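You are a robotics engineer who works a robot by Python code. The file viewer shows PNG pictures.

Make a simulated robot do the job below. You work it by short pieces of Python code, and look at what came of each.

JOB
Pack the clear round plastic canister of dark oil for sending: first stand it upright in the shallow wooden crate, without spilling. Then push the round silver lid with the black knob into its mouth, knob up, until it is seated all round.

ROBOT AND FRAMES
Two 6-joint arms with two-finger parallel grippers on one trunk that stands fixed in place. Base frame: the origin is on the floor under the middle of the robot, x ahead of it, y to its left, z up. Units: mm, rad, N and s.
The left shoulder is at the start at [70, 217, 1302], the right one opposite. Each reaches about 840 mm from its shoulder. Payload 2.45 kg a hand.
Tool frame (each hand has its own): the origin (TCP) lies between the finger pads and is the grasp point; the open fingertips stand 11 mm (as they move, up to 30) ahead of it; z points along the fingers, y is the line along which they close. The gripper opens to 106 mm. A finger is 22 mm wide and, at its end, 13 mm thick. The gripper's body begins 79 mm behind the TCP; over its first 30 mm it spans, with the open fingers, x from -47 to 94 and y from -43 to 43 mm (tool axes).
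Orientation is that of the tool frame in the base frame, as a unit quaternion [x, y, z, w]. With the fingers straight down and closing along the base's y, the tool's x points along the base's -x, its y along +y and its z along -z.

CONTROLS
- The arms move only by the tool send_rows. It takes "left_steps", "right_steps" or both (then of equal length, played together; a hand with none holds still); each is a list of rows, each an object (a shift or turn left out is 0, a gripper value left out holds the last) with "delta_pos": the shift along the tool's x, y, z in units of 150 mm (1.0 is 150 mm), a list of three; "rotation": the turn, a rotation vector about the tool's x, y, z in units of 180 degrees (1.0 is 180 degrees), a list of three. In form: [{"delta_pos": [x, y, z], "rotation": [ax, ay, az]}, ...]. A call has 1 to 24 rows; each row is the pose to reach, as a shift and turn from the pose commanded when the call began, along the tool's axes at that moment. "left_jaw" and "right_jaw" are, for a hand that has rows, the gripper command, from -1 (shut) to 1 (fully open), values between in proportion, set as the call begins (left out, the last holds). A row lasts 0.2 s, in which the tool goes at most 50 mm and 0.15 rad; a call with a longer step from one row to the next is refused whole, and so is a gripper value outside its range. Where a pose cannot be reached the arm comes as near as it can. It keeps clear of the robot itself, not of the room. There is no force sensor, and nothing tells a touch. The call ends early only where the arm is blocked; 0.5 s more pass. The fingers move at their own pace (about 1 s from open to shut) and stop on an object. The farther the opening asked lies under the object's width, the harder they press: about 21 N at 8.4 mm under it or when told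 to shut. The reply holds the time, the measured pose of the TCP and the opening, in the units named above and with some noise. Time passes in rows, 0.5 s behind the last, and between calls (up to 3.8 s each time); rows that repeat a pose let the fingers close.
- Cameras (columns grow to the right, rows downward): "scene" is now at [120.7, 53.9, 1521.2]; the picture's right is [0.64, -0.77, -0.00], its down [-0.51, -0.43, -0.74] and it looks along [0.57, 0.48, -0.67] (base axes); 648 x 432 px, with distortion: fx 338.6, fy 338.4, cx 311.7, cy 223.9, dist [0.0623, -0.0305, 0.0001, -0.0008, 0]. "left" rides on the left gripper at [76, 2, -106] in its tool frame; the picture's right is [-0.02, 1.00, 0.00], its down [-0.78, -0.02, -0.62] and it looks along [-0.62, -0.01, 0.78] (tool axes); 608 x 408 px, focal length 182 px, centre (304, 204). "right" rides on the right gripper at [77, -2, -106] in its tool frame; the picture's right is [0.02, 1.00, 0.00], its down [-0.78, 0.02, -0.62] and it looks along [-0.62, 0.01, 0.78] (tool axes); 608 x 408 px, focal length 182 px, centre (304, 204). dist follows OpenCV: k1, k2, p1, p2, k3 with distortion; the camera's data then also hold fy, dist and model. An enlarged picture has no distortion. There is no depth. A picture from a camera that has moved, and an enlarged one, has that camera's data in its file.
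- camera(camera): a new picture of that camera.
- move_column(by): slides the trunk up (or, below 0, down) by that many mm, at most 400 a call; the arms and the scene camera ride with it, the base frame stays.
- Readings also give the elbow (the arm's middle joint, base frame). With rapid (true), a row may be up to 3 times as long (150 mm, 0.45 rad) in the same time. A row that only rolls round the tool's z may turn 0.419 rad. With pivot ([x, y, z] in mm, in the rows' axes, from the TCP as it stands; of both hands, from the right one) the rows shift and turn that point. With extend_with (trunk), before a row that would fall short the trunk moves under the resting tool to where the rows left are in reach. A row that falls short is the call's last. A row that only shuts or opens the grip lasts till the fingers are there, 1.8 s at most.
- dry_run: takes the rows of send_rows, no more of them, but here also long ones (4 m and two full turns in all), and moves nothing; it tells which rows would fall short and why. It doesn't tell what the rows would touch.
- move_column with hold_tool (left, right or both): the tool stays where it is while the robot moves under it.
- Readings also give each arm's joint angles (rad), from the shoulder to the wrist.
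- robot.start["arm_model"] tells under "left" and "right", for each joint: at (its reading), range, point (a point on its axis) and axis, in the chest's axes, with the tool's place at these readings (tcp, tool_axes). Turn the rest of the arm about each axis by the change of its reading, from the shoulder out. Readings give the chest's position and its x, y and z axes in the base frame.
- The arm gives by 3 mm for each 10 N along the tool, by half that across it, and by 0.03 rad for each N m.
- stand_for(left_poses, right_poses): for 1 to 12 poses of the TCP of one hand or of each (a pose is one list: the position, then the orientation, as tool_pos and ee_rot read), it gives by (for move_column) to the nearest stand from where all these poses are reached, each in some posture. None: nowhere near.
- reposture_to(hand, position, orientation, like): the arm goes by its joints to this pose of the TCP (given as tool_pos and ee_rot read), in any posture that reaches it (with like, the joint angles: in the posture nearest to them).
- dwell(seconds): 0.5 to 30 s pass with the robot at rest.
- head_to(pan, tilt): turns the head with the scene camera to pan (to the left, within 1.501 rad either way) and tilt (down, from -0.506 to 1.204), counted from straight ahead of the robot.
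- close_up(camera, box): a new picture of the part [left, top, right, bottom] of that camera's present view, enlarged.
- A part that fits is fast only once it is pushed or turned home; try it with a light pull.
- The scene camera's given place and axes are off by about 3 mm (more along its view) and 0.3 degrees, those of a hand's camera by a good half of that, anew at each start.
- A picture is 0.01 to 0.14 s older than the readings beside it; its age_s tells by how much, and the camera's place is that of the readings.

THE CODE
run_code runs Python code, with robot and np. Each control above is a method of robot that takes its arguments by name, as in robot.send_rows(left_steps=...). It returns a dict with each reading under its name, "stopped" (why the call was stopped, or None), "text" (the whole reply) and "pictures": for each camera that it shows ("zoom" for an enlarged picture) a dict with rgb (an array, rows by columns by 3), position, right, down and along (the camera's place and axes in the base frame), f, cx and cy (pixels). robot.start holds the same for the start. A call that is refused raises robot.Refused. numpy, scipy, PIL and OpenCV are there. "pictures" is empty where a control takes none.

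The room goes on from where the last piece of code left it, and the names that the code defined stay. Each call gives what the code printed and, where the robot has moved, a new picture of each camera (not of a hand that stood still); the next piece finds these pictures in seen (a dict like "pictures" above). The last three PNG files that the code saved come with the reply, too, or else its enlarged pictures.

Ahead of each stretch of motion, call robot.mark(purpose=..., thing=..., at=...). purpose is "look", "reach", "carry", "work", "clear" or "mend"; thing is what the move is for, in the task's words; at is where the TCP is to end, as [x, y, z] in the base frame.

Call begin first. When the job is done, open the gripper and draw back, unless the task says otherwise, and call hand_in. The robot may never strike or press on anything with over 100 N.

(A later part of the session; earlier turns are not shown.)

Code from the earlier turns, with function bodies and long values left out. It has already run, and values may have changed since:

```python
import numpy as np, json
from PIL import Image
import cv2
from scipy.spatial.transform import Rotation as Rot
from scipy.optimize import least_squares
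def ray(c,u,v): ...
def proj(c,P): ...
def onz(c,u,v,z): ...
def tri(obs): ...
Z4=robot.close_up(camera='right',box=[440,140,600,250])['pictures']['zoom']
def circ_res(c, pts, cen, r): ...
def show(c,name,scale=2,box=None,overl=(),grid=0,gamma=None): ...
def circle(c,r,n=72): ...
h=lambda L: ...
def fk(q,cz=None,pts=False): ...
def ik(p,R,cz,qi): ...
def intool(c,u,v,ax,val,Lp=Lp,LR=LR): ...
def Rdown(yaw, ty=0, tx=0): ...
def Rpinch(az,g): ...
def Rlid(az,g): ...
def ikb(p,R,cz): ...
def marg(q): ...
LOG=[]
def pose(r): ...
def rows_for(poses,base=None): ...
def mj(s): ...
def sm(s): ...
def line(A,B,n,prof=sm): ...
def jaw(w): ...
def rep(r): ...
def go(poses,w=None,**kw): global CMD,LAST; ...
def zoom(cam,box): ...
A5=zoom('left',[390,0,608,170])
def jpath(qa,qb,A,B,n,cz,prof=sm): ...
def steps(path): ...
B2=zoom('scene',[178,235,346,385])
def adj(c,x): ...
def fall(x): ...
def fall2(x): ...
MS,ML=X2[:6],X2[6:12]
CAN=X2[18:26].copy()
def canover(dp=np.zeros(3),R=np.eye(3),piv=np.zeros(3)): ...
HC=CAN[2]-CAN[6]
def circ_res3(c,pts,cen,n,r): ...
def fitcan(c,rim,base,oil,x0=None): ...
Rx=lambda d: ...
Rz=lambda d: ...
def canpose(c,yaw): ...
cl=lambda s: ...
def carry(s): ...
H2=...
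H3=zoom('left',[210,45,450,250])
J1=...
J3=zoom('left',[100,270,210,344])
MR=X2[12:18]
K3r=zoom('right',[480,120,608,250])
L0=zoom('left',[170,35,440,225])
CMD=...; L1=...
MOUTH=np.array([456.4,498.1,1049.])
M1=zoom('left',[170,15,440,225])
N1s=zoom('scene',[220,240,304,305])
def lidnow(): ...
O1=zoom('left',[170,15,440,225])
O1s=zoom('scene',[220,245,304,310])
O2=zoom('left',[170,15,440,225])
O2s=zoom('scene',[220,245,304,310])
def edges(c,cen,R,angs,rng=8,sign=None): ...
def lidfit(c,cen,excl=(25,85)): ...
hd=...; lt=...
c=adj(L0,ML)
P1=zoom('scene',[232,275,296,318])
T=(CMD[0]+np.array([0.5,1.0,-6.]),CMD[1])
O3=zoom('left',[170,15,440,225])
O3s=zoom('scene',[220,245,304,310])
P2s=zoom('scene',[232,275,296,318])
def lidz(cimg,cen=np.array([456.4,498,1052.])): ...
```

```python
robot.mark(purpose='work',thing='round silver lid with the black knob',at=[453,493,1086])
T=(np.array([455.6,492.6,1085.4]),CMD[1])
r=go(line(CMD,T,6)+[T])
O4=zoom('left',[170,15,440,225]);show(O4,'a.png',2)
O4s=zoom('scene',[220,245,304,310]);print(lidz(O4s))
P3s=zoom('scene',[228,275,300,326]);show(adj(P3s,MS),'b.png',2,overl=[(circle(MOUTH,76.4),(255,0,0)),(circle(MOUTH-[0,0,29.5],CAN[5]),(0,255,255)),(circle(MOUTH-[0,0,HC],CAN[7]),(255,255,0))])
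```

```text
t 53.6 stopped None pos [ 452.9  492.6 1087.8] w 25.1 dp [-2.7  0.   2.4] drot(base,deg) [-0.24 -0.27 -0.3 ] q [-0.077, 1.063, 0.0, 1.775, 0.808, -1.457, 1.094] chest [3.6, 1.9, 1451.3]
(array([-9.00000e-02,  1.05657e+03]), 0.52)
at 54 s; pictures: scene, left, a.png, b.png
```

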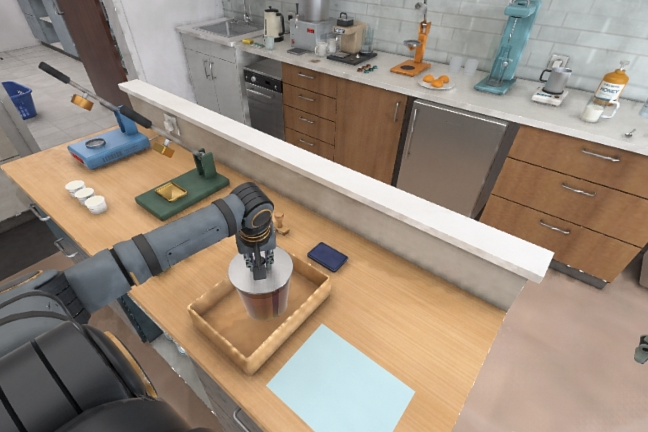

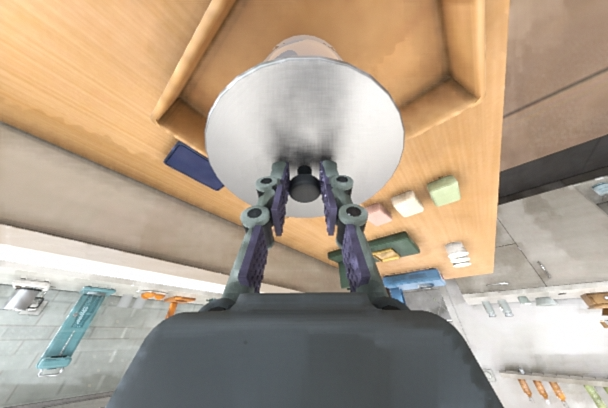

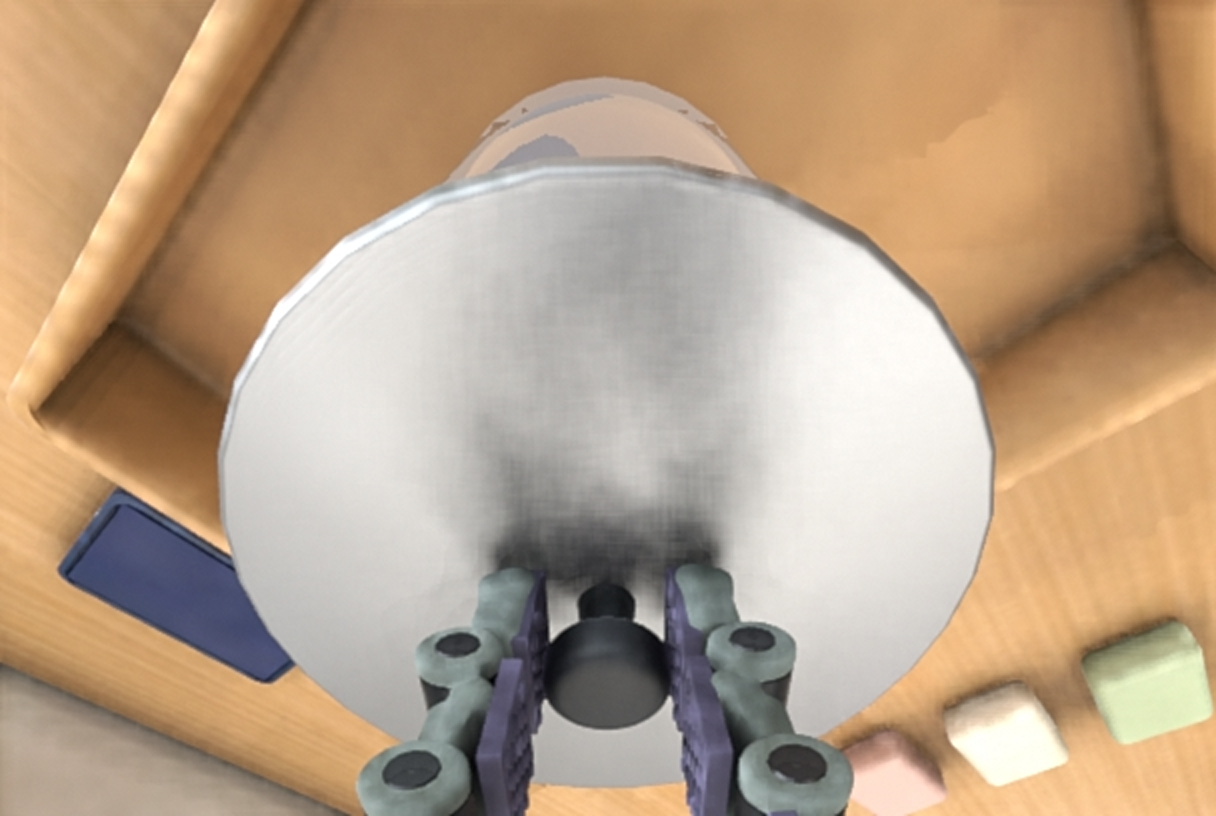

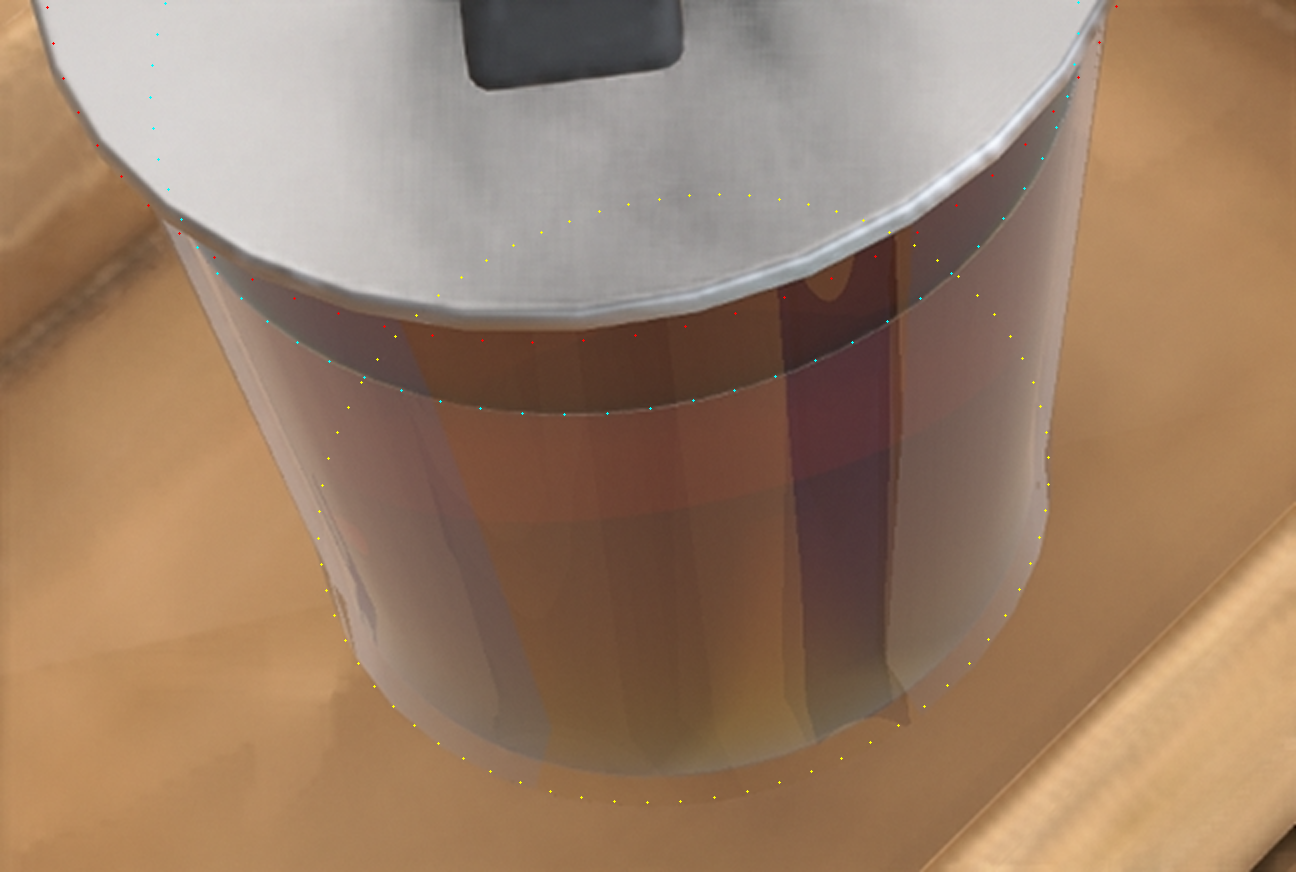

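```python
print('paper corner',tri([(adj(B2,MS),*h([(997,519)])[0]),(adj(H2,ML),*h([(72,650)])[0]),(adj(J1,ML),*h([(93,637)])[0]),(adj(A5,ML),701-608,428-408),(adj(H3,ML),*h([(82,673)])[0])]))
c=adj(J3,ML)
show(c,'a.png',5,box=[200,30,440,150],gamma=0.5,overl=[(circle([735.6,110,912.5],76.4,144),(0,255,0)),(circle([735.6,110,908.3],76.4,144),(255,0,0)),(circle([735.6,110,902],70.5,144),(0,255,255))])
c=adj(Z4,MR)
show(c,'b.png',4,box=[100,50,400,250],gamma=0.5,overl=[(circle([735.6,110,912.5],76.4,144),(0,255,0)),(circle([735.6,110,908.3],76.4,144),(255,0,0)),(circle([735.6,110,902],70.5,144),(0,255,255))])
show(K3r,'c.png',4,box=[310,60,608,300],gamma=0.5)
```

```text
paper corner (array([508.68319727, 349.46673258, 900.74575023]), [0.6084037020311013, 0.25353730926526796, 0.7598486328459894, 0.9684805687165483, 1.2005424345655276])
at 54 s; pictures: a.png, b.png, c.png
```

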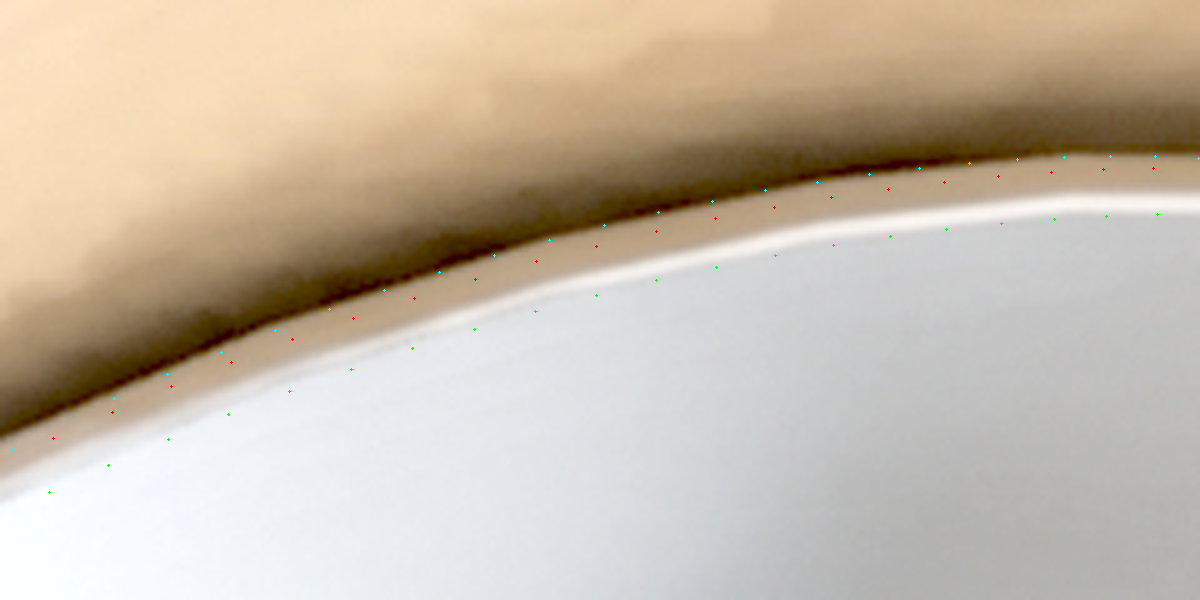

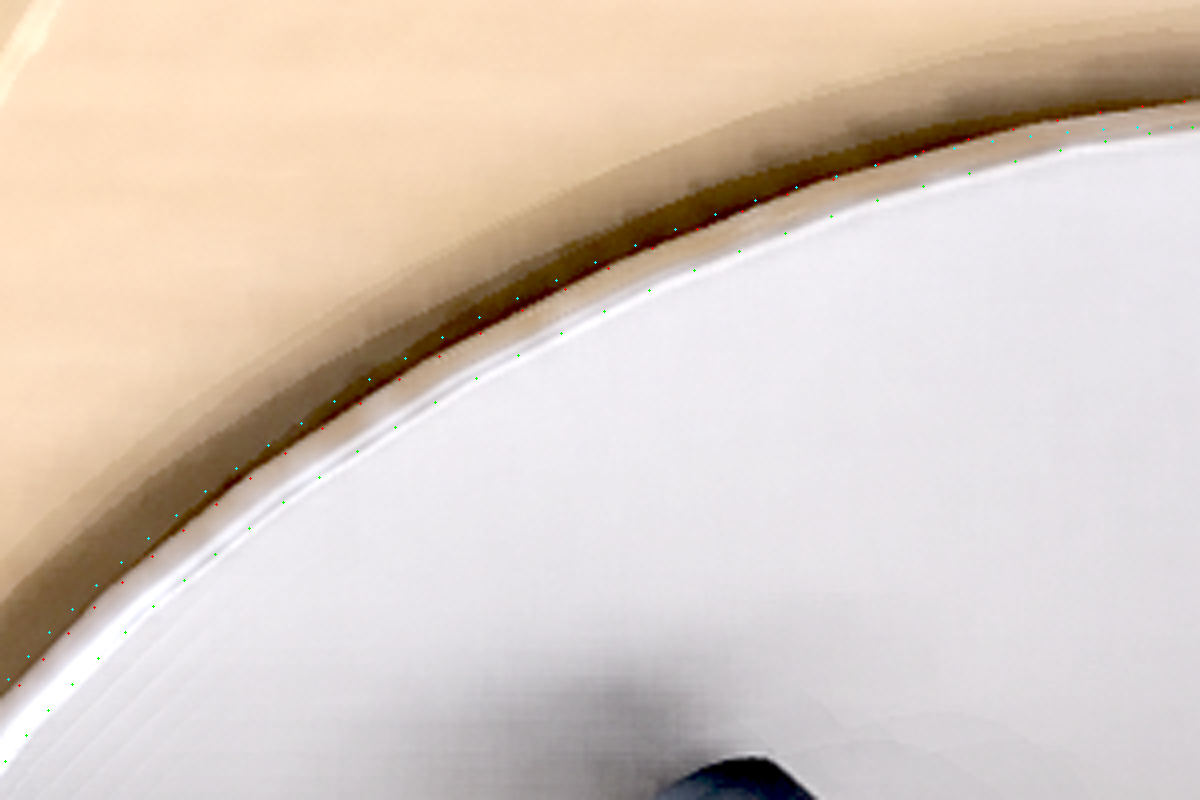

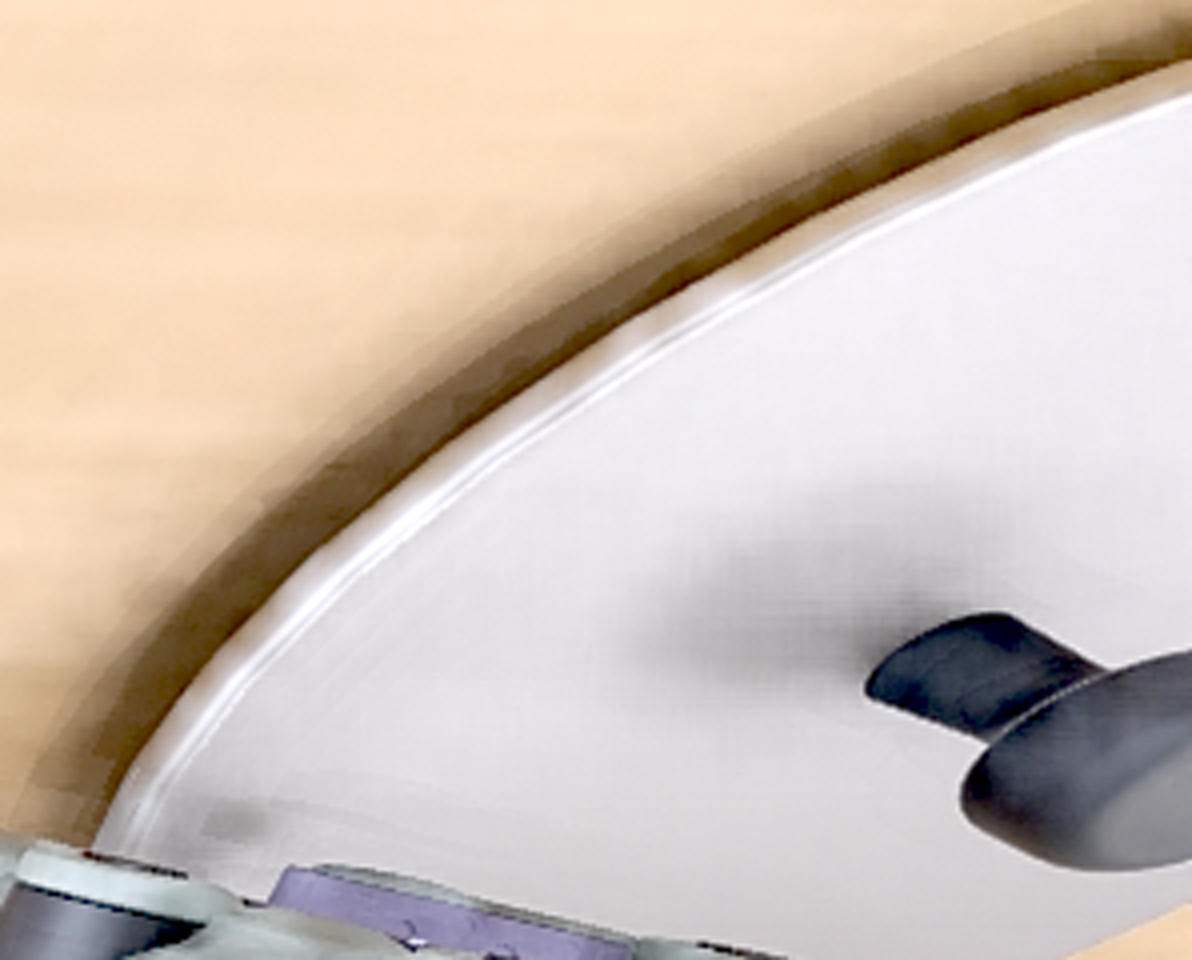

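```python
robot.mark(purpose='work',thing='round silver lid with the black knob',at=[453,492,1083])
T=(np.array([457.8,496.6,1063.5]),CMD[1])
r=go(line(CMD,T,10)+[T]*3)
O5=zoom('left',[170,15,440,225]);show(O5,'a.png',2)
O5s=zoom('scene',[220,245,304,310]);print(lidz(O5s))
P4s=zoom('scene',[228,275,300,326]);show(adj(P4s,MS),'b.png',2,overl=[(circle(MOUTH,76.4),(255,0,0)),(circle(MOUTH-[0,0,29.5],CAN[5]),(0,255,255)),(circle(MOUTH-[0,0,HC],CAN[7]),(255,255,0))])
print(r['text'])
```

```text
t 56.2 stopped None pos [ 454.1  493.4 1084.2] w 25.1 dp [-3.7 -3.2 20.7] drot(base,deg) [ 0.53 -0.54 -0.22] q [-0.04, 1.0, 0.0, 1.735, 0.749, -1.471, 1.047] chest [-1.4, -3.4, 1451.9]
(array([-3.0000e-01,  1.0549e+03]), 0.42)
t: 56.2
left_tool_pos: [454.1, 493.4, 1084.2]
left_ee_rot: [-0.432, 0.89, 0.064, 0.132]
left_grip_width: 25.1
left_joint angles: [-0.04, 1.0, 0.0, 1.735, 0.749, -1.471, 1.047]
left_elbow: [92.5, 468.2, 1288.5]
right_tool_pos: [637.9, -219.6, 1176.6]
right_ee_rot: [0.0, 1.0, 0.001, 0.0]
right_grip_width: 106.1
right_joint angles: [0.949, 0.0, 0.0, 0.997, 0.0, -1.948, 0.0]
right_elbow: [329.9, -219.2, 1304.2]
left joints allow a turn about the tool's z of: [4.014, -1.92]
trunk travel left (down, up): [-925.0, 15.0]
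chest position: [-1.4, -3.4, 1451.9]
chest axes: [[1.0, 0.0001, 0.0015], [-0.0001, 1.0, 0.0026], [-0.0015, -0.0026, 1.0]]
head pan, tilt: [0.696, 0.728]
at 56 s; pictures: scene, right, left, a.png, b.png
```

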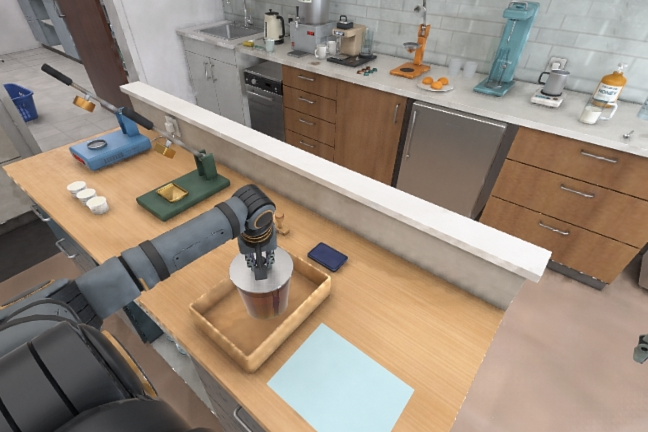

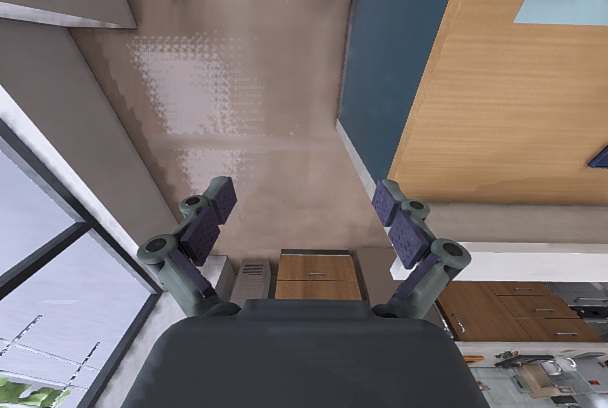

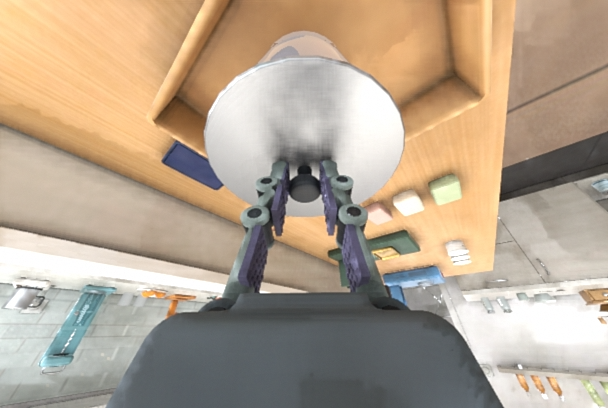

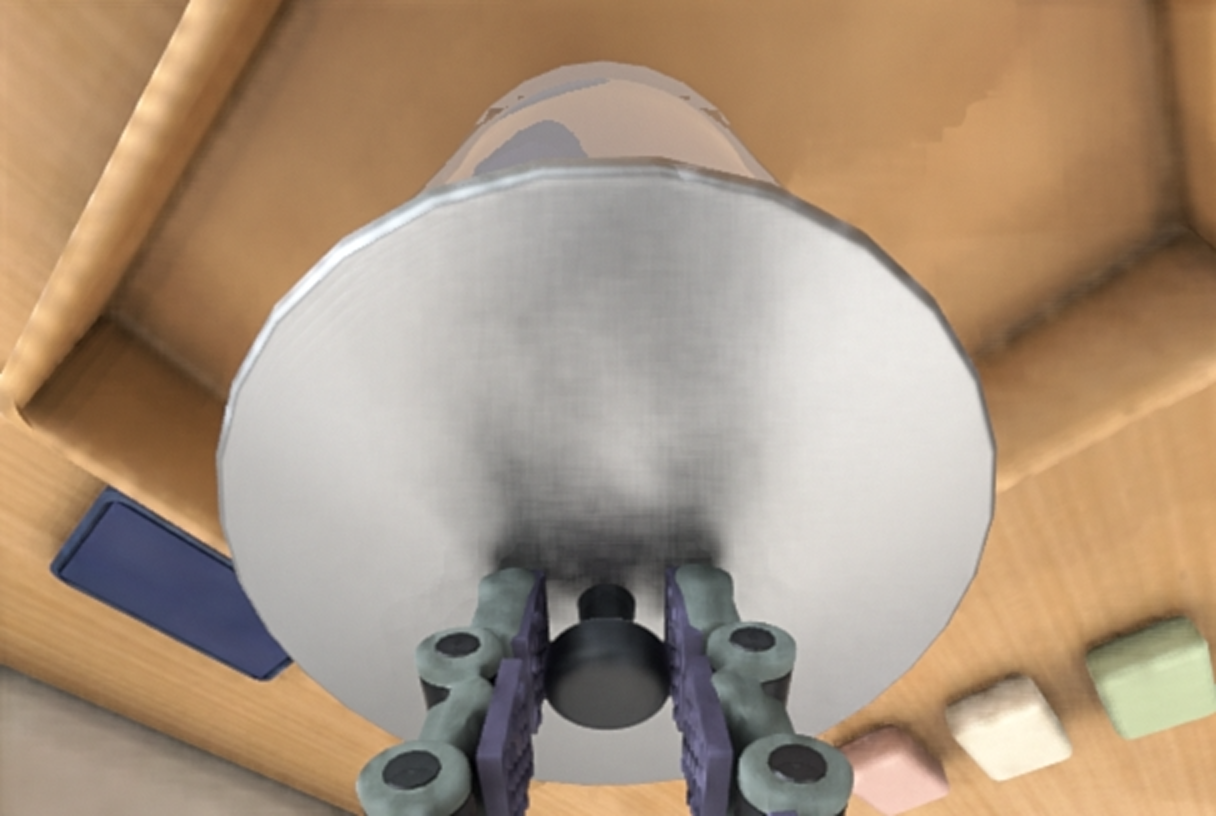

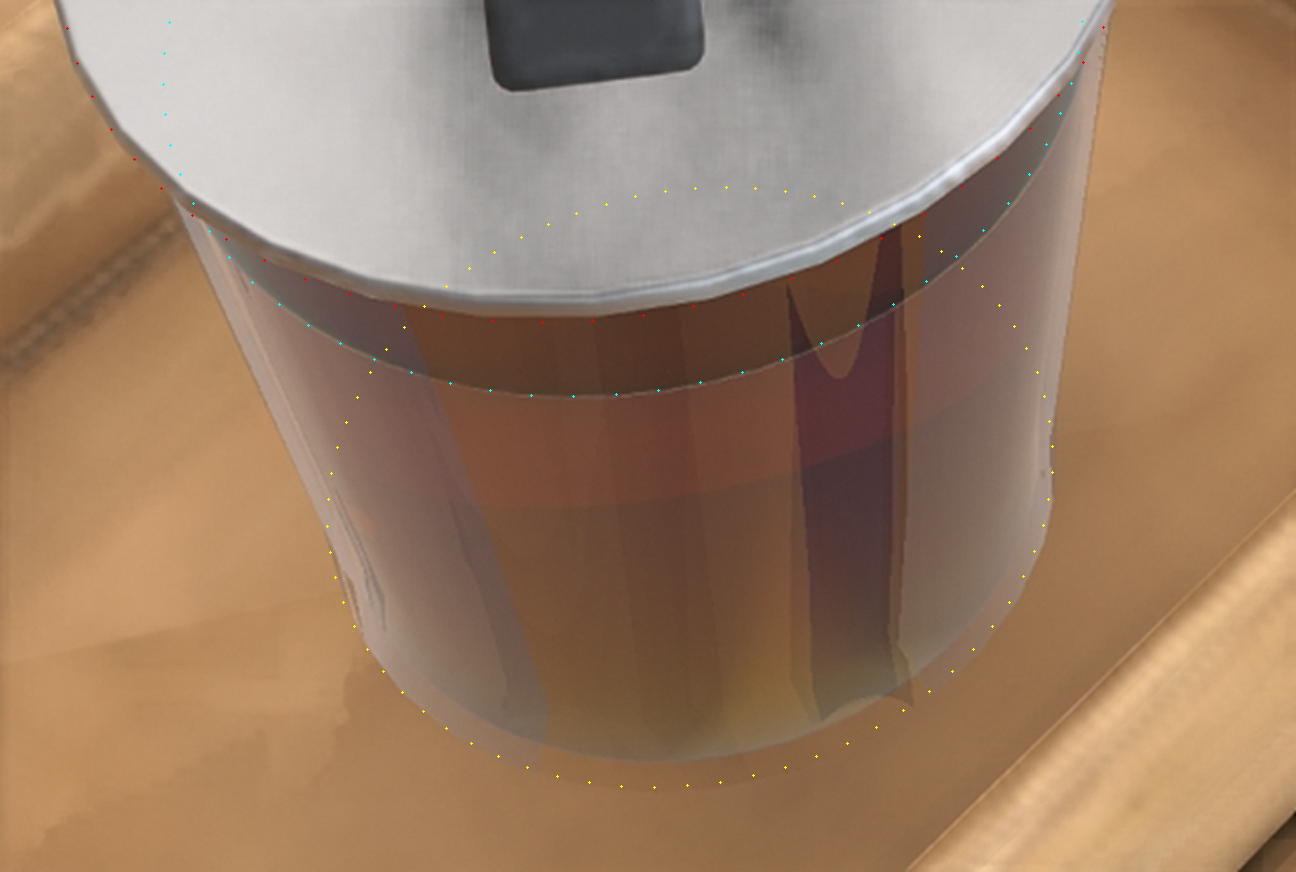

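```python
robot.mark(purpose='work',thing='round silver lid with the black knob',at=[454,493,1085])
T=(np.array([456.2,493.0,1083.9]),CMD[1])
r=go(line(CMD,T,9,prof=mj)+[T])
O6=zoom('left',[170,15,440,225]);show(O6,'a.png',2)
O6s=zoom('scene',[220,245,304,310]);print(lidz(O6s))
P5s=zoom('scene',[228,275,300,326]);show(adj(P5s,MS),'b.png',2,overl=[(circle(MOUTH,76.4),(255,0,0)),(circle(MOUTH-[0,0,29.5],CAN[5]),(0,255,255)),(circle(MOUTH-[0,0,HC],CAN[7]),(255,255,0))])
print(r['chest axes'])
for rr_ in LOG: print(rr_['t'],rr_['left_tool_pos'],rr_['chest position'],rr_['chest axes'][2])
```

```text
t 58.4 stopped None pos [ 453.8  493.7 1084.9] w 25.1 dp [-2.4  0.7  1. ] drot(base,deg) [-0.22 -0.26 -0.41] q [-0.07, 1.051, 0.0, 1.768, 0.798, -1.461, 1.086] chest [4.3, 3.1, 1451.2]
(array([-4.70000e-01,  1.05602e+03]), 0.46)
[[1.0, 0.0, -0.0032], [0.0, 1.0, -0.0012], [0.0032, 0.0012, 1.0]]
7.2 [419.1, 599.8, 1107.0] [5.1, 1.6, 1450.9] [0.003, 0.0012, 1.0]
9.5 [425.4, 628.6, 1032.1] [5.4, 1.6, 1450.9] [0.0032, 0.0012, 1.0]
10.2 [427.0, 630.5, 1032.5] [5.0, 1.8, 1451.0] [0.003, 0.0014, 1.0]
13.7 [428.6, 629.7, 1047.4] [7.1, 4.5, 1451.7] [0.0045, 0.0034, 1.0]
19.4 [446.8, 422.6, 1054.6] [6.5, 2.7, 1452.5] [0.0046, 0.002, 1.0]
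21.2 [447.0, 422.3, 1039.1] [4.8, 0.3, 1451.3] [0.0034, 0.0007, 1.0]
24.9 [443.7, 402.0, 1119.2] [4.5, 0.3, 1451.1] [0.0032, 0.0006, 1.0]
29.8 [717.3, 112.6, 1143.6] [6.8, -0.6, 1451.4] [0.0043, -0.0003, 1.0]
34.1 [727.6, 110.4, 946.5] [4.7, -0.3, 1302.1] [0.0042, -0.0003, 1.0]
36.5 [696.9, 197.6, 980.7] [4.7, 0.1, 1302.1] [0.0042, 0.0, 1.0]
38.2 [695.8, 197.7, 948.0] [4.6, -0.0, 1302.1] [0.0042, -0.0001, 1.0]
39.2 [696.3, 197.7, 948.3] [4.4, -0.0, 1302.1] [0.004, -0.0001, 1.0]
46.9 [453.0, 495.1, 1110.7] [4.6, 1.6, 1450.9] [0.0033, 0.0014, 1.0]
49.1 [453.5, 494.1, 1090.6] [4.3, 1.2, 1452.2] [0.0029, 0.0011, 1.0]
50.5 [452.8, 492.3, 1086.7] [0.6, -0.1, 1451.0] [0.0015, -0.0002, 1.0]
51.8 [453.4, 492.4, 1084.0] [-0.6, -1.3, 1452.6] [0.0001, -0.0011, 1.0]
53.6 [452.9, 492.6, 1087.8] [3.6, 1.9, 1451.3] [0.0032, 0.0013, 1.0]
56.2 [454.1, 493.4, 1084.2] [-1.4, -3.4, 1451.9] [-0.0015, -0.0026, 1.0]
58.4 [453.8, 493.7, 1084.9] [4.3, 3.1, 1451.2] [0.0032, 0.0012, 1.0]
at 58 s; pictures: scene, right, a.png, b.png
```

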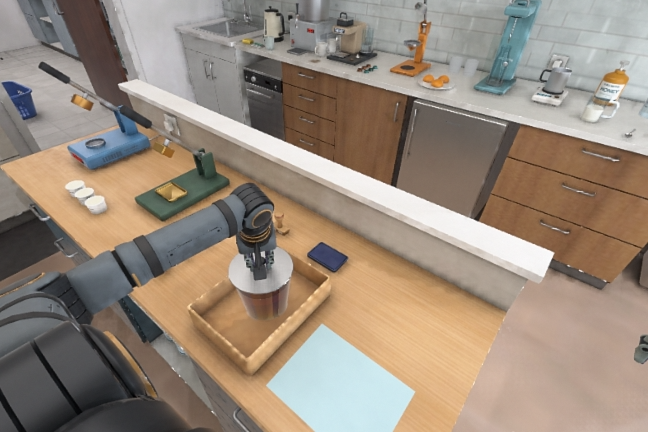

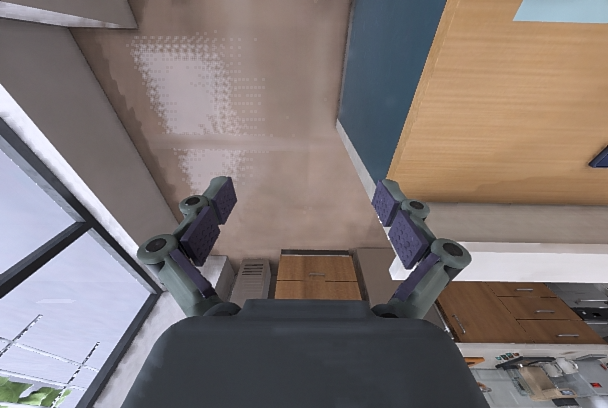

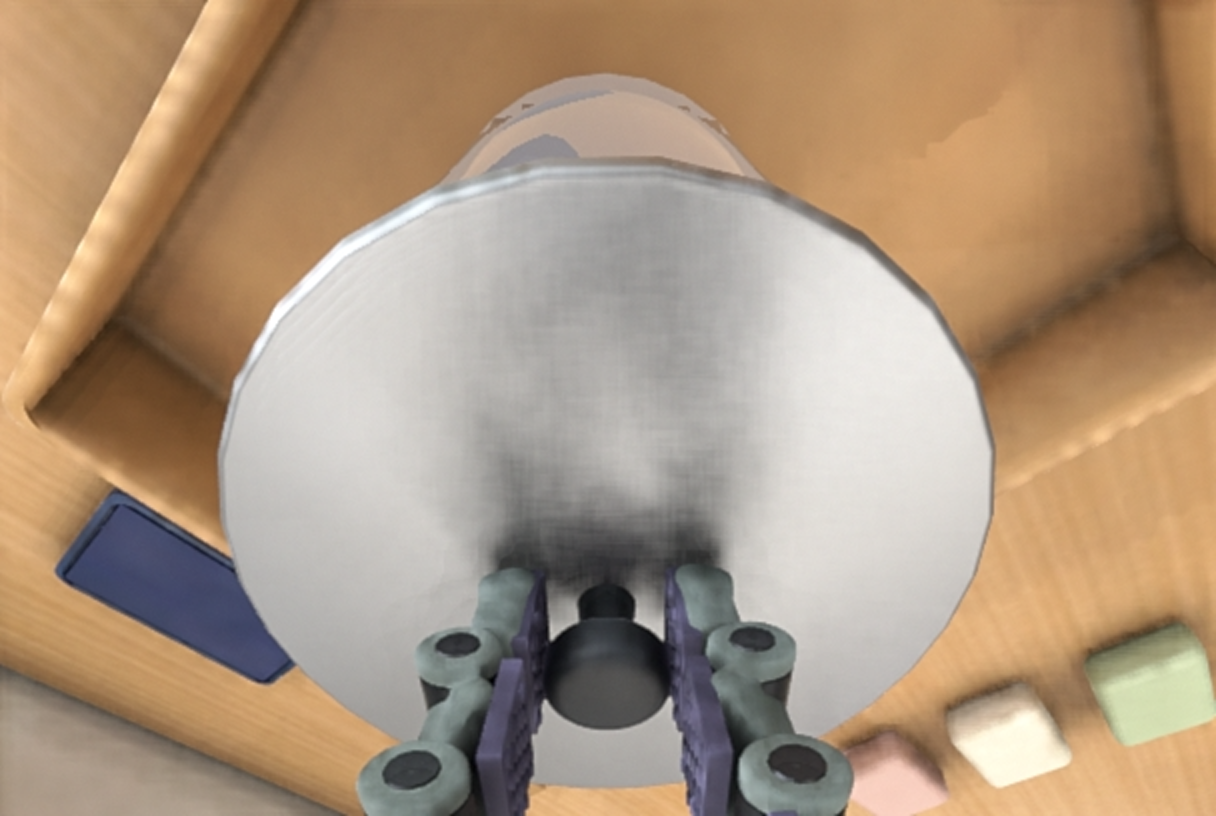

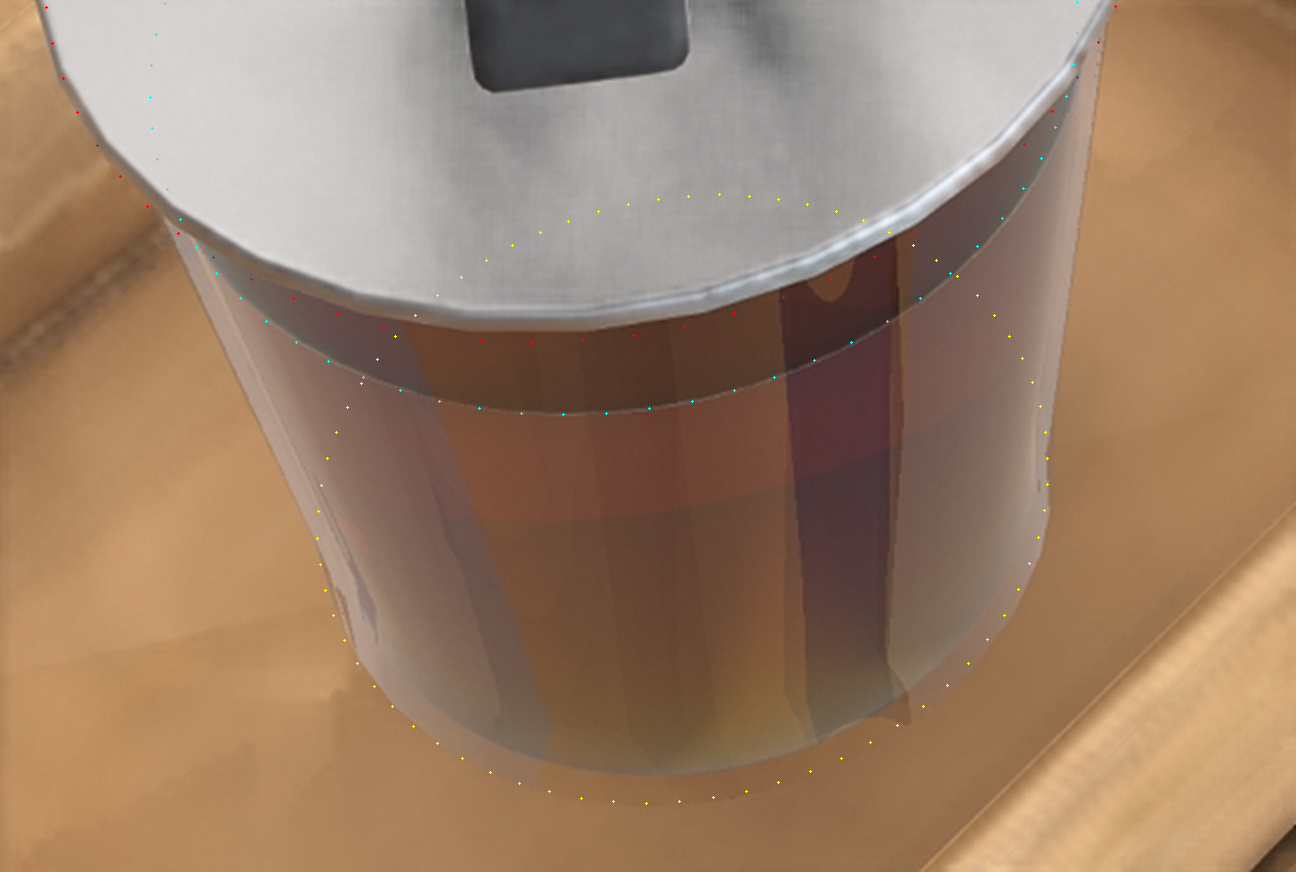

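```python
from scipy.ndimage import map_coordinates,gaussian_filter
from scipy.spatial import ConvexHull
def lidverts(x,R=76.9,t=5.0,bev=0.8):
    a=x[5]+np.arange(24)*np.pi/12;ring=np.stack([np.cos(a),np.sin(a),0*a],1)
    V=np.vstack([ring*R+[0,0,-t],ring*R+[0,0,-bev],ring*(R-bev)])
    return V@Rot.from_rotvec([x[3],x[4],0]).as_matrix().T+x[:3]
def sil_res(c,pts,x,**k):
    uv=proj(c,lidverts(x,**k));eq=ConvexHull(uv).equations
    return (pts@eq[:,:2].T+eq[:,2]).max(1)
def sil_pts(c,cen,excl,rng=7,R=76.6):
    im=c['rgb'].astype(float);g=gaussian_filter((im[...,2]-im[...,0])/(im[...,2]+im[...,0]+20),0.6);out=[]
    for a in np.radians(np.arange(0,360,2.)):
        P=cen+R*np.array([np.cos(a),np.sin(a),0]);t=np.array([-np.sin(a),np.cos(a),0])
        p,q,cc=proj(c,[P,P+t,cen]);tt=(q-p)/np.linalg.norm(q-p);n=np.array([tt[1],-tt[0]])
        if n@(p-cc)<0:n=-n
        s=np.arange(-rng,rng,0.1);xy=p+s[:,None]*n
        if xy.min()<1 or xy[:,0].max()>im.shape[1]-2 or xy[:,1].max()>im.shape[0]-2:continue
        if any(b[0]<p[0]*2<b[2] and b[1]<p[1]*2<b[3] for b in excl):continue
        v=map_coordinates(g,[xy[:,1],xy[:,0]],order=1);d=np.gradient(v);k=np.argmin(d)
        if d[k]<-0.002:out.append(xy[k])
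    return np.array(out)
def fitlid(c,cen,excl,fixlevel=False,**k):
    pts=sil_pts(c,cen-[0,0,2],excl);best=None
    for yaw in np.arange(4)*np.pi/48:
        r=least_squares(lambda x:sil_res(c,pts,x,**k),np.r_[cen,0,0,yaw],loss='cauchy',f_scale=0.4,x_scale=[1,1,1,.01,.01,.01])
        if best is None or r.cost<best.cost:best=r
    x=best.x;n=Rot.from_rotvec([x[3],x[4],0]).apply([0,0,1])
    return x,n,pts,best
fing=[(330,640,535,820),(680,640,890,820)]
res={}
for nm,cimg,cen in (('table',L0,[701,197,912.5]),('lifted',L1,[702,196.5,1061]),('hover',M1,[456.5,498,1075]),('3N',O1,[457,497.5,1054.8]),('15N',O2,[457,497.5,1054.5]),('25N',O3,[457,497.5,1054.5]),('pull1',O4,[457,497.5,1057]),('39N',O5,[457,498,1054.5]),('pull2',O6,[457,498,1055.5])):
    c=adj(cimg,ML);x,n,pts,b=fitlid(c,np.array(cen,float),fing);res[nm]=(x,n,pts)
    hh=np.array([1.,0]) if nm in('table','lifted') else hd;ll=np.array([-hh[1],hh[0]])
    print(nm,np.round(x[:3],1),'tilt toward heading/left deg',np.round(np.degrees([n[:2]@hh,n[:2]@ll]),2),'yaw',round(np.degrees(x[5])%15,1),'n',len(pts),'med',round(np.median(np.abs(b.fun)),2))
for nm,cimg,cen in (('hover',N1s,[455.5,499,1075]),('3N',O1s,[456.5,498,1054.5]),('15N',O2s,[456.5,498,1054.5]),('25N',O3s,[456.5,498,1054.5]),('pull1',O4s,[456.5,498,1057]),('39N',O5s,[457,498,1054.5]),('pull2',O6s,[457,498,1055.5])):
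    c=adj(cimg,MS);x,n,pts,b=fitlid(c,np.array(cen,float),[(330,0,850,130)])
    print('scene',nm,np.round(x[:3],1),np.round(np.degrees([n[:2]@hd,n[:2]@lt]),2),'yaw',round(np.degrees(x[5])%15,1),'n',len(pts),'med',round(np.median(np.abs(b.fun)),2))
c=adj(O5,ML);im=cv2.resize(c['rgb'],None,fx=2,fy=2,interpolation=cv2.INTER_CUBIC)
for p in res['39N'][2]:cv2.circle(im,(int(p[0]*2+1),int(p[1]*2+1)),1,(255,0,0),-1)
for p in proj(c,lidverts(res['39N'][0])):cv2.circle(im,(int(p[0]*2+1),int(p[1]*2+1)),1,(0,160,0),-1)
Image.fromarray(im).save('a.png')
```

```text
table [700.9 196.7 912.2] tilt toward heading/left deg [0.26 0.03] yaw 10.7 n 135 med 0.49
lifted [ 701.9  197.  1061.3] tilt toward heading/left deg [0.33 0.08] yaw 0.5 n 132 med 0.41
hover [ 456.6  498.8 1074.7] tilt toward heading/left deg [ 0.42 -0.09] yaw 11.1 n 116 med 0.5
3N [ 456.1  497.3 1054.3] tilt toward heading/left deg [ 0.39 -0.17] yaw 6.4 n 116 med 0.36
15N [ 456.5  499.3 1054. ] tilt toward heading/left deg [0.4  0.02] yaw 4.8 n 117 med 0.46
25N [ 456.6  497.5 1054.7] tilt toward heading/left deg [ 0.24 -0.1 ] yaw 5.3 n 113 med 0.55
pull1 [ 456.9  497.6 1057.7] tilt toward heading/left deg [ 0.35 -0.13] yaw 5.6 n 111 med 0.38
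39N [ 458.1  498.6 1053.6] tilt toward heading/left deg [ 0.19 -0.2 ] yaw 5.6 n 114 med 0.49
pull2 [ 458.   498.1 1055.1] tilt toward heading/left deg [ 0.28 -0.09] yaw 3.7 n 114 med 0.44
scene hover [ 452.9  496.3 1080.7] [ 0.52 -0.11] yaw 10.0 n 141 med 0.46
scene 3N [ 453.3  494.6 1060.2] [ 0.43 -0.04] yaw 2.8 n 139 med 0.52
scene 15N [ 453.4  494.4 1060.3] [ 0.51 -0.33] yaw 1.9 n 139 med 0.54
scene 25N [ 453.7  494.8 1059.6] [ 0.39 -0.26] yaw 2.6 n 140 med 0.5
scene pull1 [ 453.1  494.1 1063. ] [ 0.52 -0.1 ] yaw 3.1 n 140 med 0.63
scene 39N [ 454.5  495.2 1059.5] [ 0.36 -0.39] yaw 0.8 n 139 med 0.5
scene pull2 [ 454.2  494.6 1061.2] [ 0.49 -0.12] yaw 3.9 n 139 med 0.52
at 58 s; pictures: a.png
```

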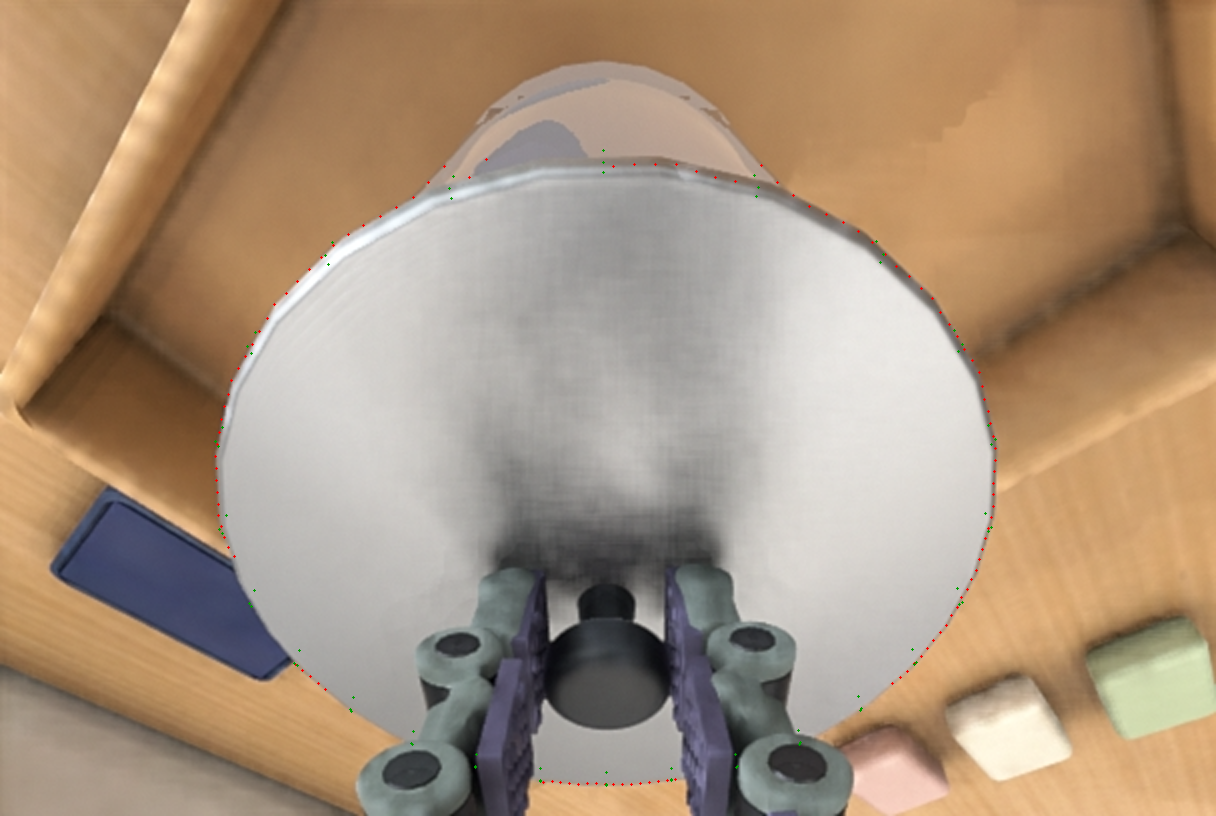

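```python
robot.mark(purpose='work',thing='round silver lid with the black knob',at=[454,493,1082])
T=(np.array([458.0,497.4,1055.5]),CMD[1])
r=go(line(CMD,T,12)+[T]*3)
print(r['chest axes'][2])
O7=zoom('left',[170,15,440,225]);show(O7,'a.png',2)
O7s=zoom('scene',[220,245,304,310]);print(lidz(O7s))
def both(a,b):
    x,n,pts,_=fitlid(adj(a,ML),np.array([457,498,1054.]),fing);print('hand',np.round(x[:3],1),np.round(np.degrees([n[:2]@hd,n[:2]@lt]),2))
    x,n,pts,_=fitlid(adj(b,MS),np.array([457,498,1054.]),[(330,0,850,130)]);print('scene',np.round(x[:3],1),np.round(np.degrees([n[:2]@hd,n[:2]@lt]),2))
both(O7,O7s)
P6s=zoom('scene',[228,275,300,326]);show(adj(P6s,MS),'b.png',2,overl=[(circle(MOUTH,76.4),(255,0,0)),(circle(MOUTH-[0,0,29.5],CAN[5]),(0,255,255)),(circle(MOUTH-[0,0,HC],CAN[7]),(255,255,0))])
```

```text
t 61.3 stopped stopped in row 12 (left hand): the arm was blocked; the commanded pose is now the measured one pos [ 456.4  495.1 1082.3] w 25.1 dp [-1.6 -2.3 26.8] drot(base,deg) [ 0.45 -0.31 -0.46] q [-0.045, 1.014, 0.0, 1.747, 0.761, -1.47, 1.056] chest [2.5, -0.8, 1451.4]
t: 61.3
left_tool_pos: [456.4, 495.1, 1082.3]
left_ee_rot: [-0.43, 0.891, 0.064, 0.13]
left_grip_width: 25.1
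left_joint angles: [-0.045, 1.014, 0.0, 1.747, 0.761, -1.47, 1.056]
left_elbow: [91.5, 464.9, 1293.0]
right_tool_pos: [639.7, -216.1, 1176.0]
right_ee_rot: [0.0, 1.0, 0.0, -0.001]
right_grip_width: 106.1
right_joint angles: [0.946, 0.0, 0.0, 1.007, 0.0, -1.955, 0.0]
right_elbow: [332.1, -219.6, 1301.5]
left joints allow a turn about the tool's z of: [4.014, -1.92]
trunk travel left (down, up): [-925.0, 15.0]
chest position: [2.5, -0.8, 1451.4]
chest axes: [[1.0, -0.0001, -0.0013], [0.0001, 1.0, 0.0003], [0.0013, -0.0003, 1.0]]
head pan, tilt: [0.696, 0.728]
stopped in row 12 (left hand): the arm was blocked; the commanded pose is now the measured one
[0.0013, -0.0003, 1.0]
(array([  -1.29, 1057.56]), 0.31)
hand [ 458.8  499.4 1053.9] [-0.09  0.14]
scene [ 456.5  496.3 1059.5] [ 0.5  -0.38]
at 61 s; pictures: scene, a.png, b.png
```

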